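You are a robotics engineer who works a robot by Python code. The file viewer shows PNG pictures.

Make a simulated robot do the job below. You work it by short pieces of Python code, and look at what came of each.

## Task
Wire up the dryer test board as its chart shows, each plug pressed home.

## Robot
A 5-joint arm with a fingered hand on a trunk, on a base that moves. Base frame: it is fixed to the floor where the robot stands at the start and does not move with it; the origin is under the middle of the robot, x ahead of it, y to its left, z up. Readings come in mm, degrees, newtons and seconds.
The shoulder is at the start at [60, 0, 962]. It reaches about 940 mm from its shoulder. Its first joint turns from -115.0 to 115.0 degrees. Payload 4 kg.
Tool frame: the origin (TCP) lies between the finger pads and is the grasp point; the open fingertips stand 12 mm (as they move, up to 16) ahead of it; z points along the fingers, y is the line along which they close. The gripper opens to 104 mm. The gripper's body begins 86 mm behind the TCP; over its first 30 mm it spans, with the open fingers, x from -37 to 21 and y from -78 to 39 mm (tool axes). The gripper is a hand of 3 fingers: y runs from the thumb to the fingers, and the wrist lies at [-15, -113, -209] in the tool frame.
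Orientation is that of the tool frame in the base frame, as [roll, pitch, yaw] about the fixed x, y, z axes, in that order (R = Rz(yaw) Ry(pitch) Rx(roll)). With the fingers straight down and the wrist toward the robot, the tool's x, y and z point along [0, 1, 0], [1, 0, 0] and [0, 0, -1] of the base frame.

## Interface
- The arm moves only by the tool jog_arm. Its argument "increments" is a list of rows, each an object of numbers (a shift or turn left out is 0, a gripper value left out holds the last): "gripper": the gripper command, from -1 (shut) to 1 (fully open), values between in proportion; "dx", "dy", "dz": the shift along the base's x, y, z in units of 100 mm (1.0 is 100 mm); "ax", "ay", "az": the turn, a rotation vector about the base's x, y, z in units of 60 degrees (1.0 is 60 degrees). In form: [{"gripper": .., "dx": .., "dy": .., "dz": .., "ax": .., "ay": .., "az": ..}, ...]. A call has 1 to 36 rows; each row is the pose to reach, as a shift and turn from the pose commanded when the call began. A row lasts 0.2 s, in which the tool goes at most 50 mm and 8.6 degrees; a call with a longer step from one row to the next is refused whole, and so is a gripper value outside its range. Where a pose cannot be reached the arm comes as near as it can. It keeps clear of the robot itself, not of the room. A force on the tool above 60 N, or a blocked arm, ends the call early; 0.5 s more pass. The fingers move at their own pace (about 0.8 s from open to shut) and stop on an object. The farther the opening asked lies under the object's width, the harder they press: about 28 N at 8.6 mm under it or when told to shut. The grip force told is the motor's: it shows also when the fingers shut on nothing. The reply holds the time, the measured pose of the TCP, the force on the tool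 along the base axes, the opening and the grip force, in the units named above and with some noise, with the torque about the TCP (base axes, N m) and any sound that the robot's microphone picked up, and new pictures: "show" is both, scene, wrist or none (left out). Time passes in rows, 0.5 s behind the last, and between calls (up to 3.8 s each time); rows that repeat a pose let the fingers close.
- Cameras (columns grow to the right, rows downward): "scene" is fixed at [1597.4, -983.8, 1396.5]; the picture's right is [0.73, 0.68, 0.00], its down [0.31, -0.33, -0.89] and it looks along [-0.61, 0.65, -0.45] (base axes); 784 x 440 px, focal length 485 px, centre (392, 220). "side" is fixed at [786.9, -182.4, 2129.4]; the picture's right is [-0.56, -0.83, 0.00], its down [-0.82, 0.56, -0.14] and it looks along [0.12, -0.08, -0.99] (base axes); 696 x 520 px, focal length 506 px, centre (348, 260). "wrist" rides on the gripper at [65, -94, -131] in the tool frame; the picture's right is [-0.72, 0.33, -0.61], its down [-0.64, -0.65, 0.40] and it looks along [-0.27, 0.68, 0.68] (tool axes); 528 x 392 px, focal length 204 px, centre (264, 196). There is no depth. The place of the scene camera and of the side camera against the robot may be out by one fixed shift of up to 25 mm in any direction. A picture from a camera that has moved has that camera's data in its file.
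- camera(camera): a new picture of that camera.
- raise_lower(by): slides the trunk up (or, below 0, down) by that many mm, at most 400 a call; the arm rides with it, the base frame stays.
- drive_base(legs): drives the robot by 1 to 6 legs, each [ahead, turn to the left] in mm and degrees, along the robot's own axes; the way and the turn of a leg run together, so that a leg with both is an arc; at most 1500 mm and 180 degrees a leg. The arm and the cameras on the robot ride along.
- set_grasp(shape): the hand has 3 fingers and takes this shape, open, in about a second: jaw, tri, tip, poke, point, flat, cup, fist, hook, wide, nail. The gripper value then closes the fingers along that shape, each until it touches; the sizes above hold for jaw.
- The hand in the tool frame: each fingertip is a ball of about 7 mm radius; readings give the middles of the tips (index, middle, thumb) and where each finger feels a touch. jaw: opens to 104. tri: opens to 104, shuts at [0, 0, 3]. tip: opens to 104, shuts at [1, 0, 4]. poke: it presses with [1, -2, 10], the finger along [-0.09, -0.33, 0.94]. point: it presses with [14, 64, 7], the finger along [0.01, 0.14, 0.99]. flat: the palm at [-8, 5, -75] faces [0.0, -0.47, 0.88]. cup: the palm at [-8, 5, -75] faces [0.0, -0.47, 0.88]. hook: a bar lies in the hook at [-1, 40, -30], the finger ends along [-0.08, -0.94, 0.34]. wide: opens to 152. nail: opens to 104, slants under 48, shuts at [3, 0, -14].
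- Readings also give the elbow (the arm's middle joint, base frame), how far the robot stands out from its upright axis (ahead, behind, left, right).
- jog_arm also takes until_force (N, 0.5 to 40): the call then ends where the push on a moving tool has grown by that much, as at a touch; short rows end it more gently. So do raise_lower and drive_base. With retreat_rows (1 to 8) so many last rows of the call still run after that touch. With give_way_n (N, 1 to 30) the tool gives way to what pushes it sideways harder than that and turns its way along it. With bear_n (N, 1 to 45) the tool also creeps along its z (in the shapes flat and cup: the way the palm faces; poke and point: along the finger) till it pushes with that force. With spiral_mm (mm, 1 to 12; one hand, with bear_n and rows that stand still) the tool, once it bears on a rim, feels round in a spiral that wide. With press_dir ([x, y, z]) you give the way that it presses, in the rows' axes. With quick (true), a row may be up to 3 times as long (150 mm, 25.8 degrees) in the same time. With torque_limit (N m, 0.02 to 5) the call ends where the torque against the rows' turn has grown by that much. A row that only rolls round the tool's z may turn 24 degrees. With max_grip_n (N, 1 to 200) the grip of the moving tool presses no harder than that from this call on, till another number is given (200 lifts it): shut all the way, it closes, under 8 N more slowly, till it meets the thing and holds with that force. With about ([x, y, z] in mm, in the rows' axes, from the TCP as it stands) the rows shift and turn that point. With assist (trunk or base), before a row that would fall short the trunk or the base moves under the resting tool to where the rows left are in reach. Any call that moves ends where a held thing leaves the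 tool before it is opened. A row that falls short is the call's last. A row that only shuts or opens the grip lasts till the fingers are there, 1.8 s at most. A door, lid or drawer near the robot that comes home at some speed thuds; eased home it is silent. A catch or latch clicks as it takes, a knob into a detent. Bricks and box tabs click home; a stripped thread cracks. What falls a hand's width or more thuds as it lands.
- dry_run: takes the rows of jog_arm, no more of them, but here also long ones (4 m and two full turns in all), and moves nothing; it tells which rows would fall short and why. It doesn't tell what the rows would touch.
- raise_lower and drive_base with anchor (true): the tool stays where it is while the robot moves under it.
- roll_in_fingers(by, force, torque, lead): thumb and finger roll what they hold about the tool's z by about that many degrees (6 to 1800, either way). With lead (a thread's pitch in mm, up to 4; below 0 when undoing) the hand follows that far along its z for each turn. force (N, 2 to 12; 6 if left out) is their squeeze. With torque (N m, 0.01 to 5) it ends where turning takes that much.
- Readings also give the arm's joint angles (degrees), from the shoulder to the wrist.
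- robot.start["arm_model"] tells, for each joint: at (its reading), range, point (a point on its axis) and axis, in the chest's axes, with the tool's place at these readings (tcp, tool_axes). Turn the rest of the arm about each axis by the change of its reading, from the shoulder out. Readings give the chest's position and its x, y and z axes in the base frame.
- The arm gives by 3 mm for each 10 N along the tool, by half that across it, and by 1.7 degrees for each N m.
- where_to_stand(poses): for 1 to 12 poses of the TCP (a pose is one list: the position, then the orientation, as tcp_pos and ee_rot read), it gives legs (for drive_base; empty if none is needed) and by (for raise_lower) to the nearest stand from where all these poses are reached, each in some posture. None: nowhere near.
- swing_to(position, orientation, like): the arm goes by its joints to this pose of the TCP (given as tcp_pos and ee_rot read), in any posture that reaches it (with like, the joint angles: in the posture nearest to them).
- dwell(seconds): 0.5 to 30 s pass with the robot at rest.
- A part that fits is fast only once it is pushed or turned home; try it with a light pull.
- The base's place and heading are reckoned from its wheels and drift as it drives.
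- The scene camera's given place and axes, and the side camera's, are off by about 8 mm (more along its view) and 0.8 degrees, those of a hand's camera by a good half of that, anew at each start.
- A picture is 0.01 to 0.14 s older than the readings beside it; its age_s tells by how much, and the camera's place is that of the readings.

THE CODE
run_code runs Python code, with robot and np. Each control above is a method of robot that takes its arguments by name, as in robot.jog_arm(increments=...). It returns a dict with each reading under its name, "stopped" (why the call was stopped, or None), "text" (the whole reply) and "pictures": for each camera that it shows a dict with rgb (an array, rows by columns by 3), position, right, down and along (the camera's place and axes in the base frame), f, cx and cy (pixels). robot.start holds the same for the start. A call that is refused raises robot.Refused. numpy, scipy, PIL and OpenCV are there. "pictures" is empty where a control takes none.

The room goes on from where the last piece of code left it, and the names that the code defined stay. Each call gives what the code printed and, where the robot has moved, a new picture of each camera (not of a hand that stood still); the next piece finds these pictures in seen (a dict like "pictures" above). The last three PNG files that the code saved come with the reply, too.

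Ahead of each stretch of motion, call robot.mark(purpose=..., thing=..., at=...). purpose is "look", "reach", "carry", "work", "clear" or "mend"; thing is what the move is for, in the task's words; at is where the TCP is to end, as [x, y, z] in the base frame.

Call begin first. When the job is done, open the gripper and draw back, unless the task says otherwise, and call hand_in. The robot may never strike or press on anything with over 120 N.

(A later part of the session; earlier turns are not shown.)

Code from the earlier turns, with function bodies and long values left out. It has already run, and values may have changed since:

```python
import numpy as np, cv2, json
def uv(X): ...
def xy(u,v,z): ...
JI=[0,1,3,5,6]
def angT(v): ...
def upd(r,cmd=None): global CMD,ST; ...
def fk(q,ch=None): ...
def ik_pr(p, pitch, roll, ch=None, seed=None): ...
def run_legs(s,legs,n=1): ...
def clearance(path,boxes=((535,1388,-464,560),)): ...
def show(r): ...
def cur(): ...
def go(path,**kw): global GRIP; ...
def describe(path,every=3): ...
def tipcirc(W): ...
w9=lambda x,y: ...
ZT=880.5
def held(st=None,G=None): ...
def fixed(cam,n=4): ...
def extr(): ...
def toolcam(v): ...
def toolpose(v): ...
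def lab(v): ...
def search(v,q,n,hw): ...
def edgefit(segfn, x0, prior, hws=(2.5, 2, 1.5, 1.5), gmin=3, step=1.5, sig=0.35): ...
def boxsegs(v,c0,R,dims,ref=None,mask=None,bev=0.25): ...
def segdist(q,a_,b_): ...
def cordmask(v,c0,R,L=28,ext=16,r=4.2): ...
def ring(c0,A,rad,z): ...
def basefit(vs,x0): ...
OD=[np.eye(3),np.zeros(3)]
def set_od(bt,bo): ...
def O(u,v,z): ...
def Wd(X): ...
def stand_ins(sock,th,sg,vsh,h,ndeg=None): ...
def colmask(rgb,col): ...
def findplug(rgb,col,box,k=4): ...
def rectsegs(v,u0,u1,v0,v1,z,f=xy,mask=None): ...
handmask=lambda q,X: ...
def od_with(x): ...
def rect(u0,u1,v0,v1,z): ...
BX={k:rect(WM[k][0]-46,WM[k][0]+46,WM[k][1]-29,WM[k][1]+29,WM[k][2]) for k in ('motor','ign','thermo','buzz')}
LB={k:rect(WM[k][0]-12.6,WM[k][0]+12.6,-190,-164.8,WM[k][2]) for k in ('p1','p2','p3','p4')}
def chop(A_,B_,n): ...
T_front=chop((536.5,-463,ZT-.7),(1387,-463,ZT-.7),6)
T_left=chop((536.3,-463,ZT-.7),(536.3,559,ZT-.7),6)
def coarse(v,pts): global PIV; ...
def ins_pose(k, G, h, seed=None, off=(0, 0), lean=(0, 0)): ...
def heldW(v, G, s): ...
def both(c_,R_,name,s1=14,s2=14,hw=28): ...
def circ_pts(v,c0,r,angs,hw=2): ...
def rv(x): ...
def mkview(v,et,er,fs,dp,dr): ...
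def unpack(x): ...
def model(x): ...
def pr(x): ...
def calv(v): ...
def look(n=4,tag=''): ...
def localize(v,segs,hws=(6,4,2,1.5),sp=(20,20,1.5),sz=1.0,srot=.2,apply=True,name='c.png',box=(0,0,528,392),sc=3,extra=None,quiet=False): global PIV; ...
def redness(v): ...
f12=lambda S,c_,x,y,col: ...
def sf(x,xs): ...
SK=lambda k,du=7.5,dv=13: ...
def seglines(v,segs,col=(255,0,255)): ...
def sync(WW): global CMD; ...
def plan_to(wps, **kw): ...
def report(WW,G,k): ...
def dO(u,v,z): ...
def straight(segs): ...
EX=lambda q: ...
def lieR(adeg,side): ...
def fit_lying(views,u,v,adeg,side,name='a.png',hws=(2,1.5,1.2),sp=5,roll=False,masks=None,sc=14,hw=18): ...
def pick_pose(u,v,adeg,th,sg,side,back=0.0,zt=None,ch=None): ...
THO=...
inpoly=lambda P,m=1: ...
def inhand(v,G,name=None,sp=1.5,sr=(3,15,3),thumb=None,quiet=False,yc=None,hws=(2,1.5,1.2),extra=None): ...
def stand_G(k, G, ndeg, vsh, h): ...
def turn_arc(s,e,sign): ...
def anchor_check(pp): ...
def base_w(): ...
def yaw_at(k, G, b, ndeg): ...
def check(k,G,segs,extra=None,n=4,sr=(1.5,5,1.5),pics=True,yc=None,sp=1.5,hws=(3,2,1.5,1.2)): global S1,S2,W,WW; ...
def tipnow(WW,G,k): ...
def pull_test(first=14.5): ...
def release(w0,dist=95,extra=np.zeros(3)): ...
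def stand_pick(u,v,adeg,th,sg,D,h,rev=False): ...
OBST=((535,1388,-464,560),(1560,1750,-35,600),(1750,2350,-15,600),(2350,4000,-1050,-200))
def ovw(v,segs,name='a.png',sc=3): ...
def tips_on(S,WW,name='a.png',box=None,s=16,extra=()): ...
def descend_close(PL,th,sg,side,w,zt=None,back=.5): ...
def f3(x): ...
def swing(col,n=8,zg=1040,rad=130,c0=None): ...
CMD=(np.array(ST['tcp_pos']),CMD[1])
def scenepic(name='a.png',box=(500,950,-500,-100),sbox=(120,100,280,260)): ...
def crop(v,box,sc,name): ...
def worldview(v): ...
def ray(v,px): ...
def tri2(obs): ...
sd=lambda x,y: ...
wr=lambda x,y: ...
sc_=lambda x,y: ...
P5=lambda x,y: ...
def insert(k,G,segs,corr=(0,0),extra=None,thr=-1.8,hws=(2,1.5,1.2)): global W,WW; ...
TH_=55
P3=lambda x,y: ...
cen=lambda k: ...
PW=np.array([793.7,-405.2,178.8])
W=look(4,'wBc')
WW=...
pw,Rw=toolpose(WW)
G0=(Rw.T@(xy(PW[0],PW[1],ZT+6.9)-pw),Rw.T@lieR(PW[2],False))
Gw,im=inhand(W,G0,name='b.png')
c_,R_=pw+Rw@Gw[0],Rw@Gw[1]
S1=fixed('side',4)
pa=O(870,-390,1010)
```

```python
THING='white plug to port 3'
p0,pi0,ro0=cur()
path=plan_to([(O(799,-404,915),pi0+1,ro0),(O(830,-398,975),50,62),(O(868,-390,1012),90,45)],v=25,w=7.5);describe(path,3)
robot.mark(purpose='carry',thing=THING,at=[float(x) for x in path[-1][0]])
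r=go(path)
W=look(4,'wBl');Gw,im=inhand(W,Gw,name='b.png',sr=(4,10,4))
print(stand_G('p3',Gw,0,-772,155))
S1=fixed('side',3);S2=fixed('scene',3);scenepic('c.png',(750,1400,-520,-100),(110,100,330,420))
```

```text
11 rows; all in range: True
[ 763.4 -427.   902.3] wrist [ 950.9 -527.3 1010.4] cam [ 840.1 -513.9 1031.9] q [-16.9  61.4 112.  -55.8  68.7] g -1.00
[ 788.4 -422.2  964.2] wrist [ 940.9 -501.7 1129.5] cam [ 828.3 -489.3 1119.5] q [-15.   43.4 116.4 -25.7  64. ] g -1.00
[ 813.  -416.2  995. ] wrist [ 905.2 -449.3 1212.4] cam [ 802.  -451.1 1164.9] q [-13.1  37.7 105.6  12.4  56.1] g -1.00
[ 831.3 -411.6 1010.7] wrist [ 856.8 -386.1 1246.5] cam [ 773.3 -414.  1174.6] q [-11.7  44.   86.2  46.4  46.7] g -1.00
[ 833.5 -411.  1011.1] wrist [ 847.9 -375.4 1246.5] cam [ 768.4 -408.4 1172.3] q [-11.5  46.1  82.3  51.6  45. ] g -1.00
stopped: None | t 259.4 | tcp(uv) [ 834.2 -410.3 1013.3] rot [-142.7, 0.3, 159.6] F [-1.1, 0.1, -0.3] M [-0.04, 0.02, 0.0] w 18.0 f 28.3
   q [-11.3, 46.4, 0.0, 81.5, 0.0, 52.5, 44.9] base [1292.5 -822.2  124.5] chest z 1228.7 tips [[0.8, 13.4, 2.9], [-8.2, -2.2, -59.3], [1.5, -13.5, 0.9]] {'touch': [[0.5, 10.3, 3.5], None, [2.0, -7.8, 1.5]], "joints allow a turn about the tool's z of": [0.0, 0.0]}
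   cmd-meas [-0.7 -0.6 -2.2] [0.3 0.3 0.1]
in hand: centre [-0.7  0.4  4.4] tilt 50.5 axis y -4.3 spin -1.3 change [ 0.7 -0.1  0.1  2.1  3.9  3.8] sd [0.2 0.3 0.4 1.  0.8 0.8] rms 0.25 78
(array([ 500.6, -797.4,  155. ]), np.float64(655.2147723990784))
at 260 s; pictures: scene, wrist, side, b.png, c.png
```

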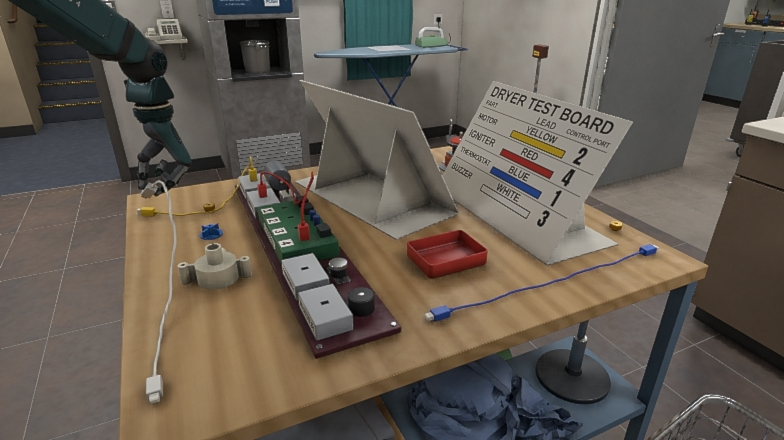

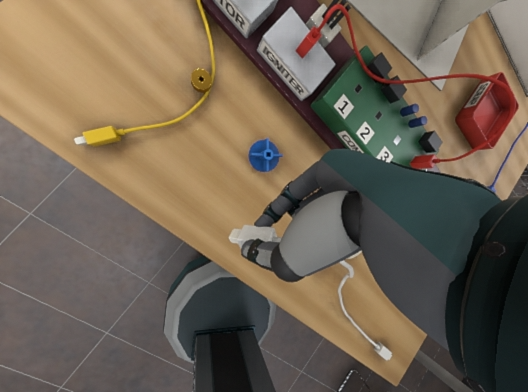

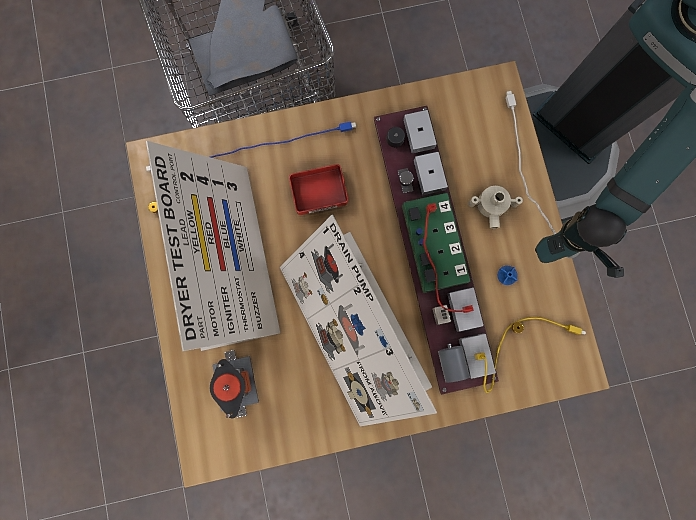

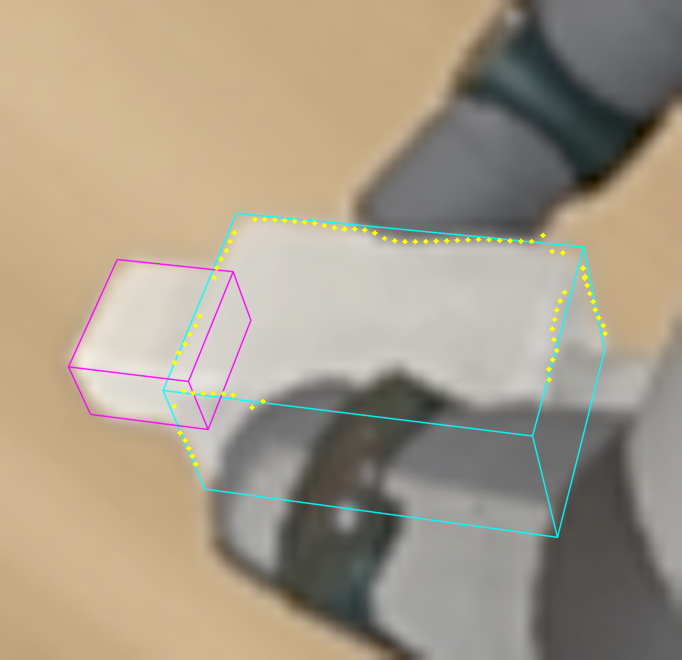

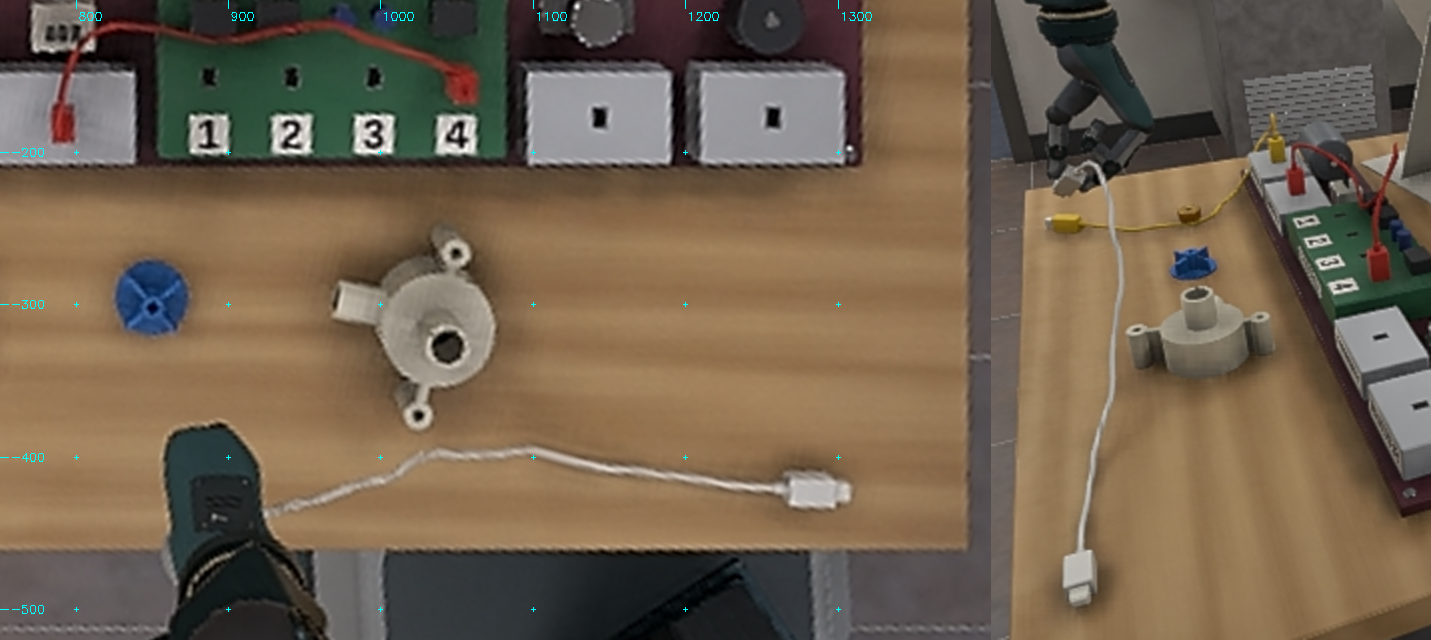

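```python
s=base_w();e=np.array([495,-798,155.]);legs=turn_arc(s,e,1);print(s,legs)
pp=run_legs(s,legs,12);print('clear',clearance(pp,OBST));anchor_check(pp)
fr=.68;l1=[legs[0],[legs[1][0]*fr,legs[1][1]*fr]];print(run_legs(s,l1))
robot.mark(purpose='carry',thing=THING,at=[float(x) for x in CMD[0]])
r=robot.drive_base(legs=l1,anchor=True);upd(r);show(r);print(base_w(),Wd(CMD[0]),cur()[1:])
W=look(3,'d1');ovw(W,BX['ign']+LB['p1']+LB['p2']+LB['p3']+T_front,'a.png',3)
```

```text
[1312.2 -817.2  122.5] [[0, 79.79958458413641], [841.1458006700412, -47.31446691796194]]
clear -3.7181647480173297
wrist distance 539.0 612.0 joint 1 -112.0 4.0
[[1312.2 -817.2  202.3]
 [ 751.1 -878.4  170.1]]
stopped: None | t 282.9 | tcp(uv) [ 833.  -419.3 1012.4] rot [-142.9, 0.0, 160.2] F [-0.8, 1.1, 0.0] M [0.0, -0.02, 0.02] w 17.1 f 27.5
   q [100.8, 43.2, 0.0, 87.5, 0.0, 49.3, -19.1] base [ 739.8 -918.7  173.2] chest z 1228.6 tips [[0.6, 11.8, 2.4], [-8.2, -2.2, -59.3], [1.4, -12.8, 1.4]] {'touch': [[1.3, 8.7, 1.9], None, [0.8, -9.0, 2.3]]}
[ 756.5 -894.1  171.1] [ 867.2 -398.3 1013.3] (np.float64(90.0908309631669), np.float64(-18.94196551624947))
at 283 s; pictures: scene, wrist, side, a.png
```

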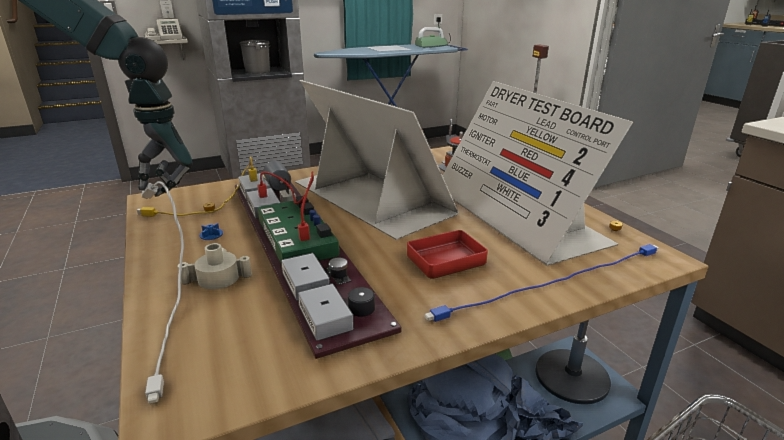

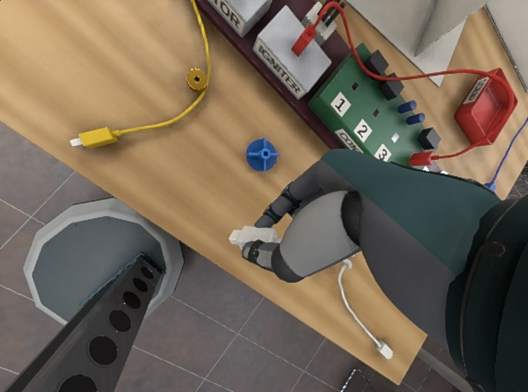

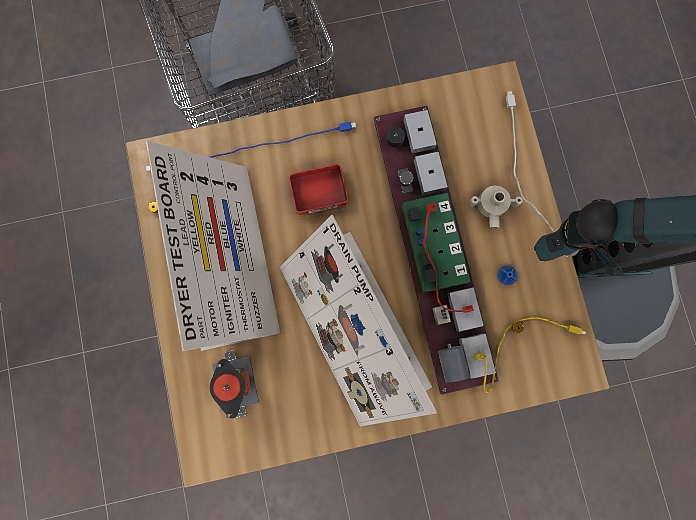

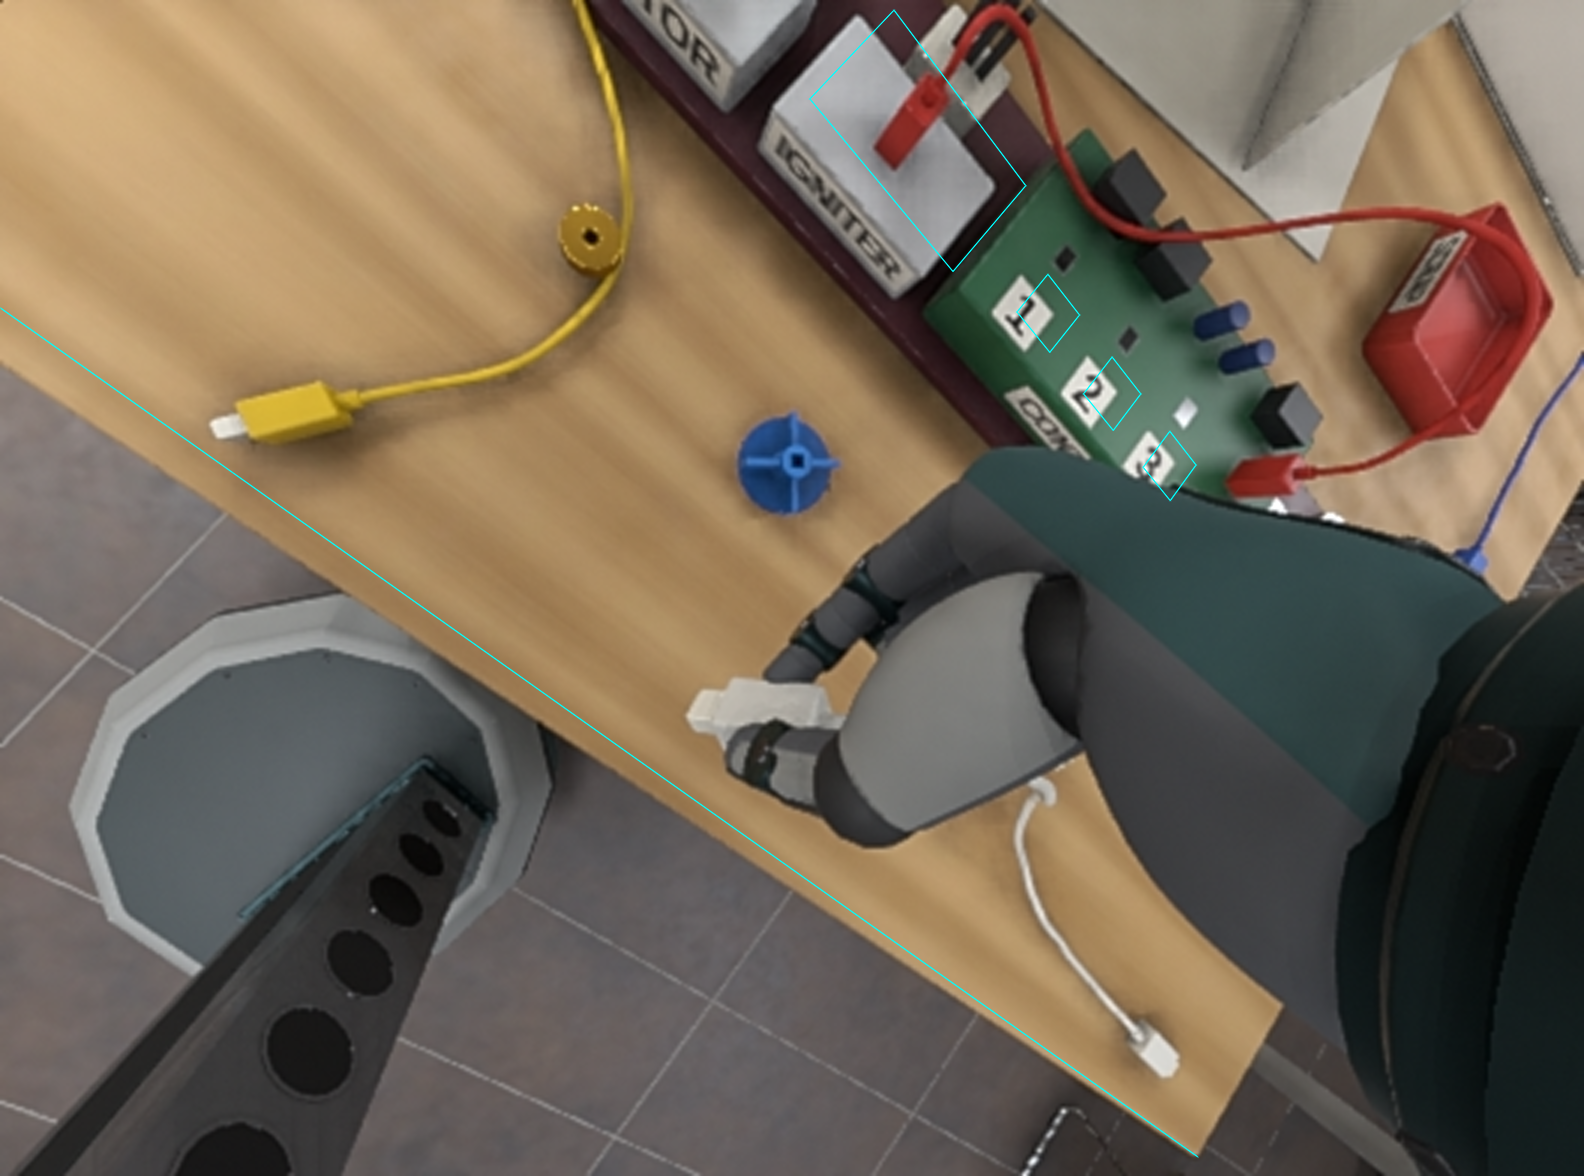

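```python
coarse(W,[(cen('p1'),P3(1022,313)),(cen('p2'),P3(1088,392)),((1388,-463.5,880),P3(1199,1155)),(BX['ign'][3][0],P3(857,17))])
WW=localize(W,BX['ign']+LB['p1']+LB['p2']+T_front,hws=(2,1.5,1.2),sp=(4,4,.5),name='c.png',sz=3)
Gw,im=inhand(W,Gw,name='b.png',sr=(4,10,4));s=base_w();print(s,Wd(CMD[0]))
print(stand_G('p3',Gw,0,-772,152))
S1=fixed('side',3);S2=fixed('scene',3);scenepic('a.png',(750,1400,-520,-100),(110,100,330,420))
```

```text
coarse [ -3.7 -12.2   1.6] 3.978401185469026
localize [-1.18, 1.58, -0.36, 0.86, 0.24, 0.34, 0.06] sd [0.09, 0.26, 0.19, 0.18] rms 0.20 359
in hand: centre [-1.2 -0.3  4.4] tilt 51.6 axis y -3.9 spin -1.8 change [-0.5 -0.7 -0.  -0.7 -1.  -0.2] sd [0.2 0.3 0.4 1.1 0.9 0.9] rms 0.24 72
[ 751.5 -881.3  169.9] [ 872.7 -388.  1013.3]
(array([ 497.2, -800.2,  152. ]), np.float64(659.8805627907899))
at 283 s; pictures: c.png, b.png, a.png
```

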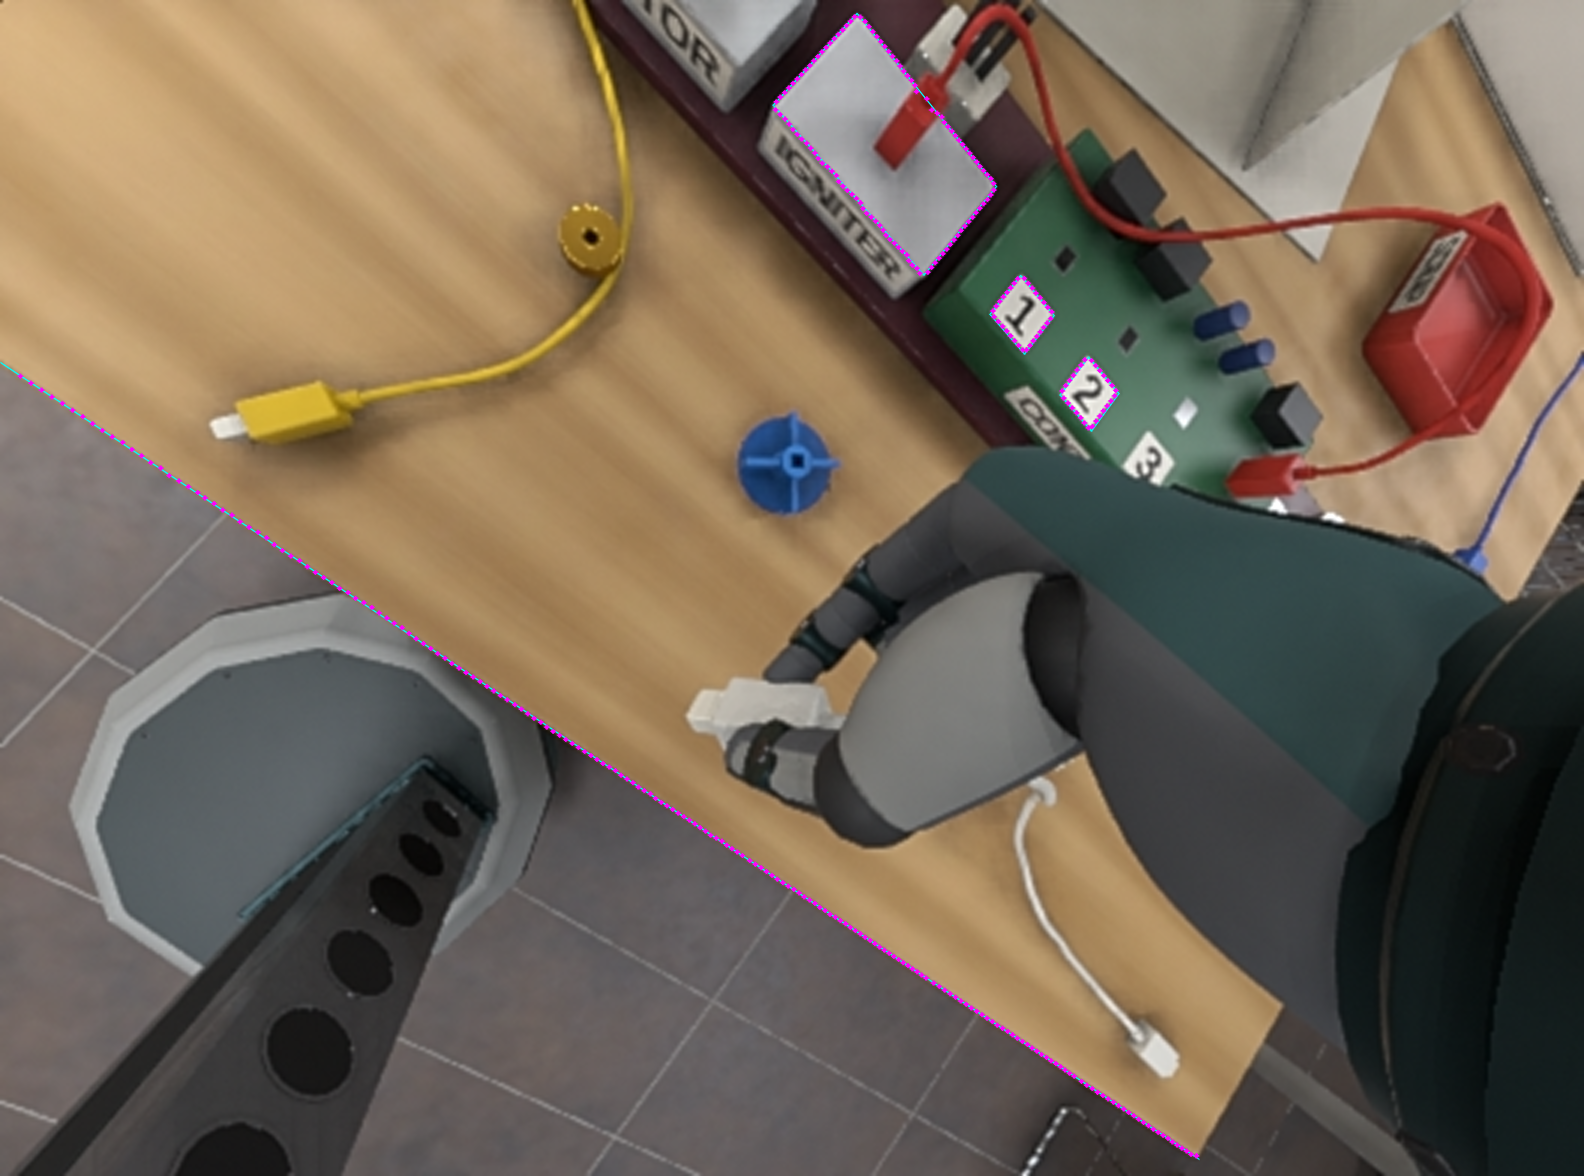

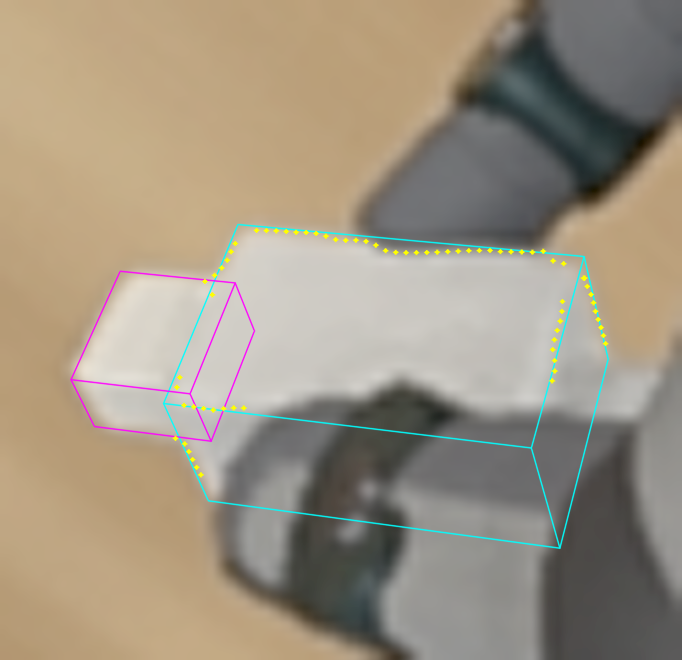

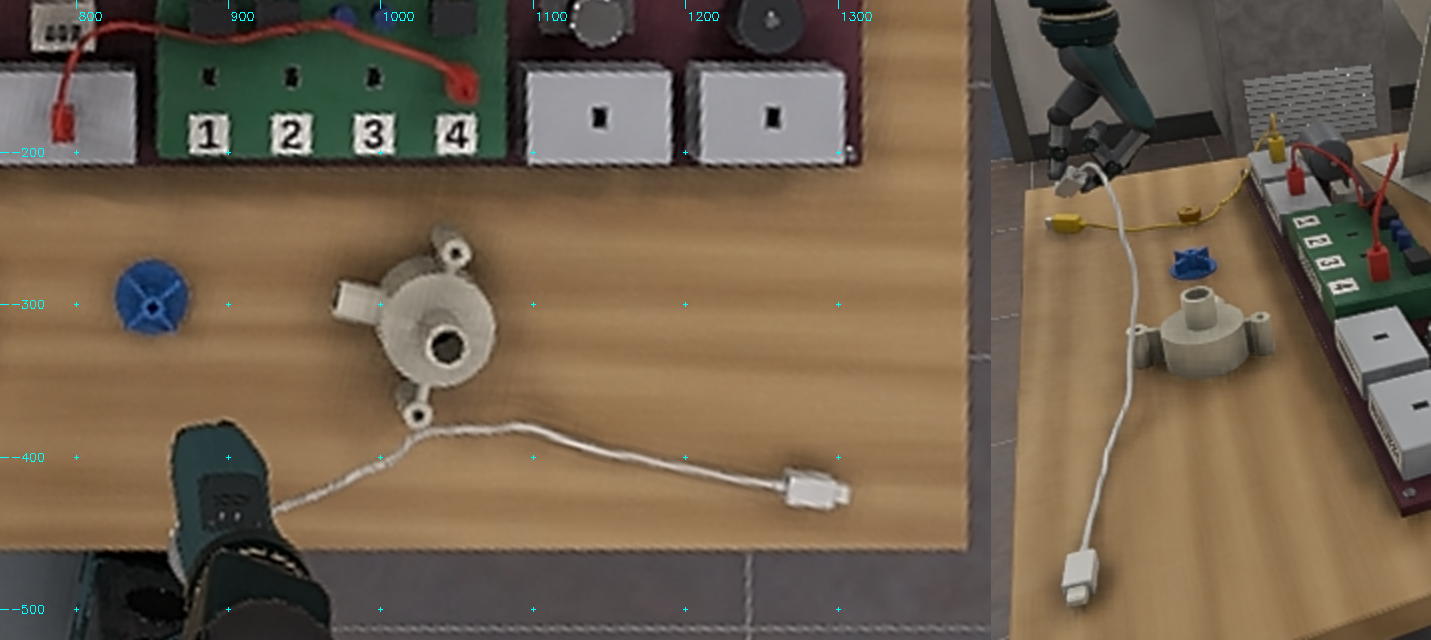

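```python
def arc_to(s,u,v,sign=1):
    d=np.array([u,v])-s[:2];brg=np.degrees(np.arctan2(d[1],d[0]))+(180 if sign<0 else 0);a=(brg-s[2]+180)%360-180
    return [[float(sign*np.hypot(*d)/np.sinc(np.radians(a)/np.pi)),float(2*a)]]
legs=arc_to(s,502,-797);pp=run_legs(s,legs,8);print(legs,pp[-1],clearance(pp,OBST));anchor_check(pp)
r=robot.drive_base(legs=legs,anchor=True);upd(r);show(r);print(base_w(),Wd(CMD[0]),cur()[1:])
W=look(3,'d2');ovw(W,BX['ign']+LB['p1']+LB['p2']+LB['p3']+T_front,'a.png',3)
```

```text
[[264.34229475055616, -17.178012750155972]] [ 502.  -797.   152.7] -2.5911471517272275
wrist distance 559.0 607.0 joint 1 -109.0 -102.0
stopped: None | t 289.0 | tcp(uv) [ 832.9 -419.5 1012.1] rot [-142.9, 0.0, 160.2] F [-0.1, -0.4, 0.9] M [0.03, 0.0, -0.01] w 16.4 f 28.3
   q [109.5, 51.5, 0.0, 71.9, 0.0, 56.8, -44.7] base [ 486.8 -848.1  156.1] chest z 1230.0 tips [[0.6, 11.8, 2.4], [-8.2, -2.2, -59.3], [-0.8, -13.6, 2.2]] {'touch': [[1.0, 8.8, 3.0], None, [-1.2, -9.7, 2.7]]}
[ 502.9 -796.5  152.9] [ 872.6 -388.2 1013. ] (np.float64(90.06801710481888), np.float64(-44.72150207111491))
at 289 s; pictures: scene, wrist, side, a.png
```

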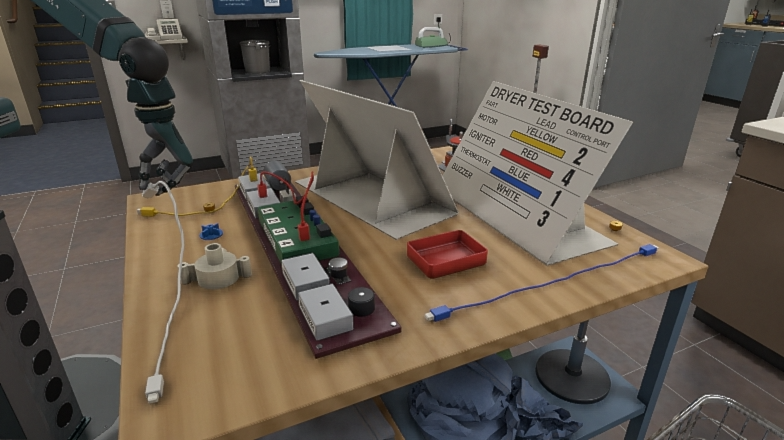

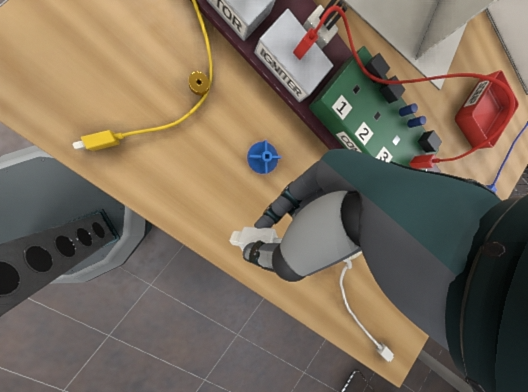

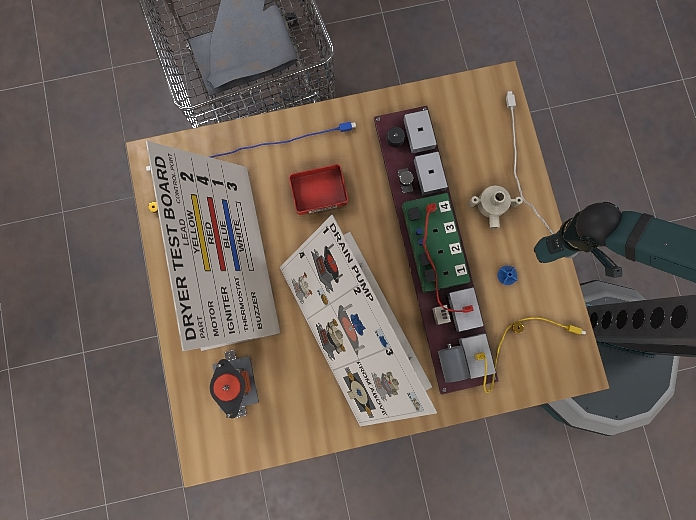

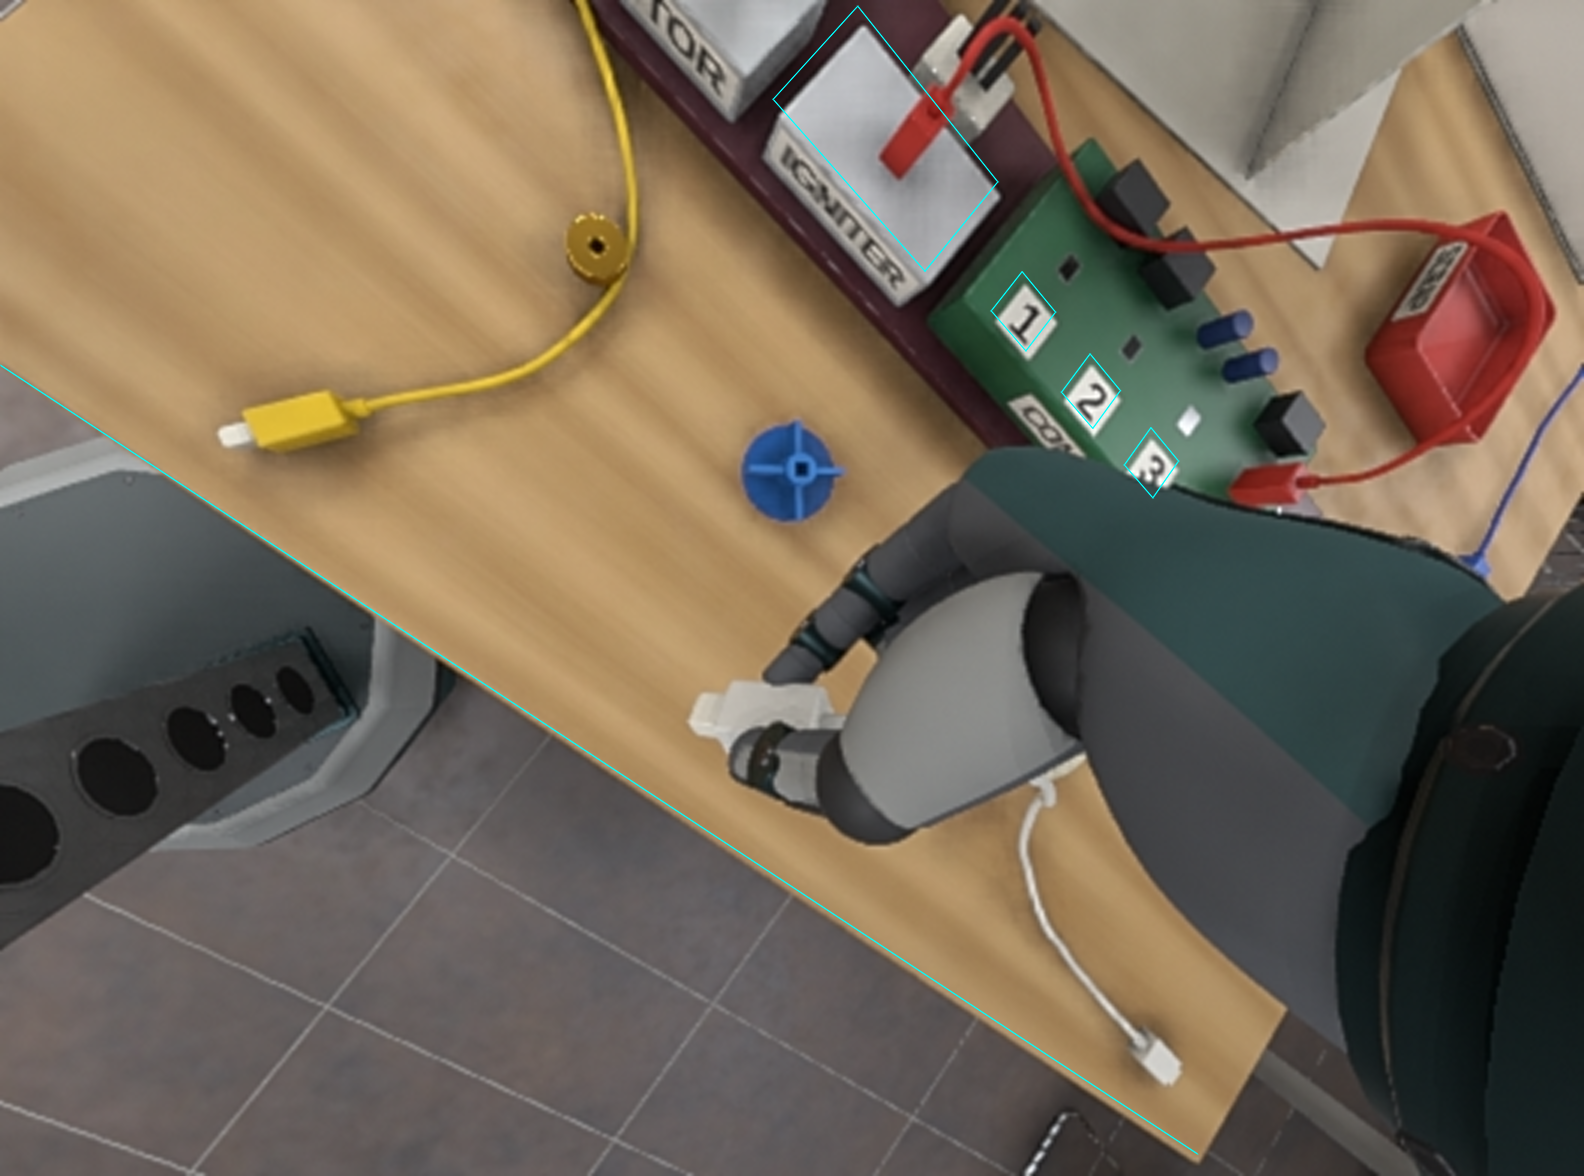

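```python
coarse(W,[(cen('p1'),P3(1026,321)),(cen('p2'),P3(1092,400)),((1388,-463.5,880),P3(1201,1161)),(BX['ign'][3][0],P3(864,28))])
WW=localize(W,BX['ign']+LB['p1']+LB['p2']+T_front,hws=(2,1.5,1.2),sp=(4,4,.5),name=None,sz=3)
Gw,im=inhand(W,Gw,name='b.png',sr=(4,10,4));print(base_w(),Wd(CMD[0]))
p,pi,ro,ye=ins_pose('p3',Gw,26);print(Wd(p),pi,ro,ye)
path=plan_to([(O(900,-378,1090),76,-47),(O(935,-345,1150),58,-52),(O(975,-260,1135),pi+3,ro),(O(985,-185,1030),pi,ro),(p,pi,ro)],v=28,w=7);describe(path,2)
print(ik_pr(*ins_pose('p3',Gw,-20)[:3])[JI])
```

```text
coarse [ 4.9 -2.9  0.1] 4.711790536457082
localize [-1.28, 1.42, -0.38, 0.55, 0.32, 0.28, 0.06] sd [0.09, 0.28, 0.19, 0.19] rms 0.21 354
in hand: centre [-1.9 -0.3  4.2] tilt 52.0 axis y -6.1 spin -5.7 change [-0.7 -0.  -0.1 -0.6 -0.4 -4.4] sd [0.2 0.3 0.4 1.5 1.  1.4] rms 0.26 64
[ 501.1 -796.5  153.1] [ 869.1 -386.6 1013. ]
[ 984.1 -140.7  983.5] 34.44304820487929 -47.304049650134516 2.570331770248373
18 rows; all in range: True
[ 836.8 -418.7 1025. ] wrist [ 845.8 -388.  1261.4] cam [ 768.2 -420.  1184.8] q [109.5  49.5  73.2  55.5 -44.9] g -1.00
[ 856.5 -412.  1075.2] wrist [ 838.6 -408.1 1313. ] cam [ 770.6 -431.7 1225. ] q [110.4  42.1  77.7  49.3 -46.4] g -1.00
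[ 877.9 -398.1 1122.9] wrist [ 827.  -424.8 1354.4] cam [ 773.2 -439.6 1255.3] q [110.8  35.8  81.4  41.2 -49.5] g -1.00
[ 901.1 -367.8 1148.9] wrist [ 814.2 -430.3 1362.1] cam [ 778.5 -432.  1254.1] q [110.2  33.2  84.5  27.9 -51.8] g -1.00
[ 922.5 -320.4 1142.5] wrist [ 808.5 -418.4 1327.6] cam [ 787.  -399.1 1217.7] q [108.9  36.4  85.1  11.2 -48.8] g -1.00
[ 934.7 -272.1 1123.6] wrist [ 812.  -388.5 1291.8] cam [ 796.5 -359.2 1183. ] q [107.1  43.1  79.6   3.7 -47.3] g -1.00
[ 937.7 -242.5 1078.4] wrist [ 814.8 -365.  1242.1] cam [ 800.5 -333.8 1133.7] q [105.9  50.7  74.5  -0.2 -47.3] g -1.00
[ 938.1 -214.5 1031.9] wrist [ 817.1 -340.9 1194. ] cam [ 802.7 -309.2 1085.8] q [104.6  58.8  67.5  -1.8 -47.3] g -1.00
[ 935.9 -177.7  992.1] wrist [ 818.8 -307.7 1154.2] cam [ 803.4 -276.5 1045.9] q [102.9  68.4  55.4   0.7 -47.3] g -1.00
[ 934.9 -168.   982.6] wrist [ 818.8 -298.9 1144.7] cam [ 803.2 -267.9 1036.5] q [102.4  71.1  51.6   1.8 -47.3] g -1.00
[102.4  77.   47.7  -0.3 -47.3]
at 289 s; pictures: b.png
```

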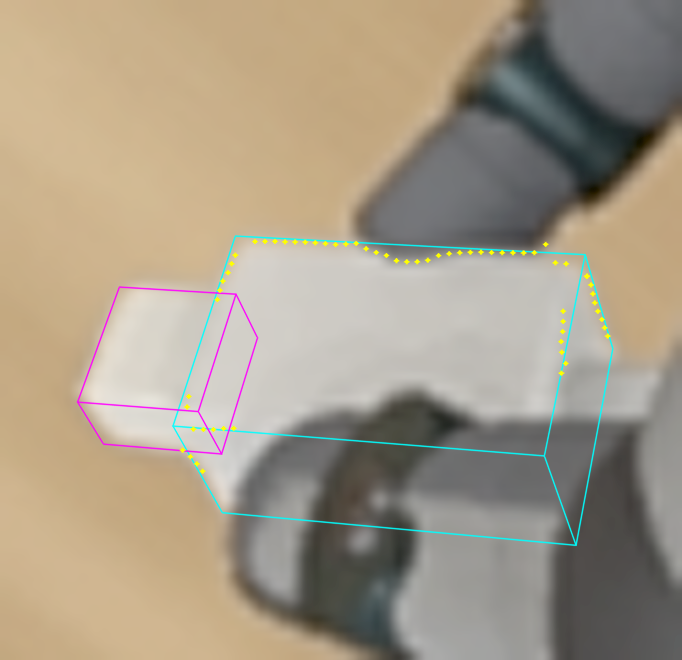

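```python
robot.mark(purpose='carry',thing=THING,at=[float(x) for x in path[-1][0]])
r=go(path)
W=look(4,'p3a');ovw(W,LB['p2']+LB['p3']+LB['p4']+BX['thermo']+BX['buzz']+SK('p3',7.4,11.6),'a.png',3)
S1=fixed('side',3);S2=fixed('scene',3);scenepic('c.png',(750,1400,-520,-60),(110,100,350,420))
```

```text
stopped: None | t 293.2 | tcp(uv) [ 935.4 -169.2  981. ] rot [172.5, 37.2, 153.9] F [0.7, 0.5, 0.1] M [-0.01, -0.03, 0.0] w 16.5 f 28.5
   q [102.5, 71.4, 0.0, 50.9, 0.0, 2.2, -47.3] base [ 486.9 -848.2  156.1] chest z 1230.0 tips [[0.6, 11.8, 2.4], [-8.2, -2.2, -59.3], [1.1, -13.4, 0.9]] {'touch': [[1.8, 8.5, 2.1], None, [0.8, -9.0, 1.0]], "joints allow a turn about the tool's z of": [0.0, 0.0]}
   cmd-meas [-0.5  1.2  1.6] [ 0.1 -0.2  0.1]
at 293 s; pictures: scene, wrist, side, a.png, c.png
```

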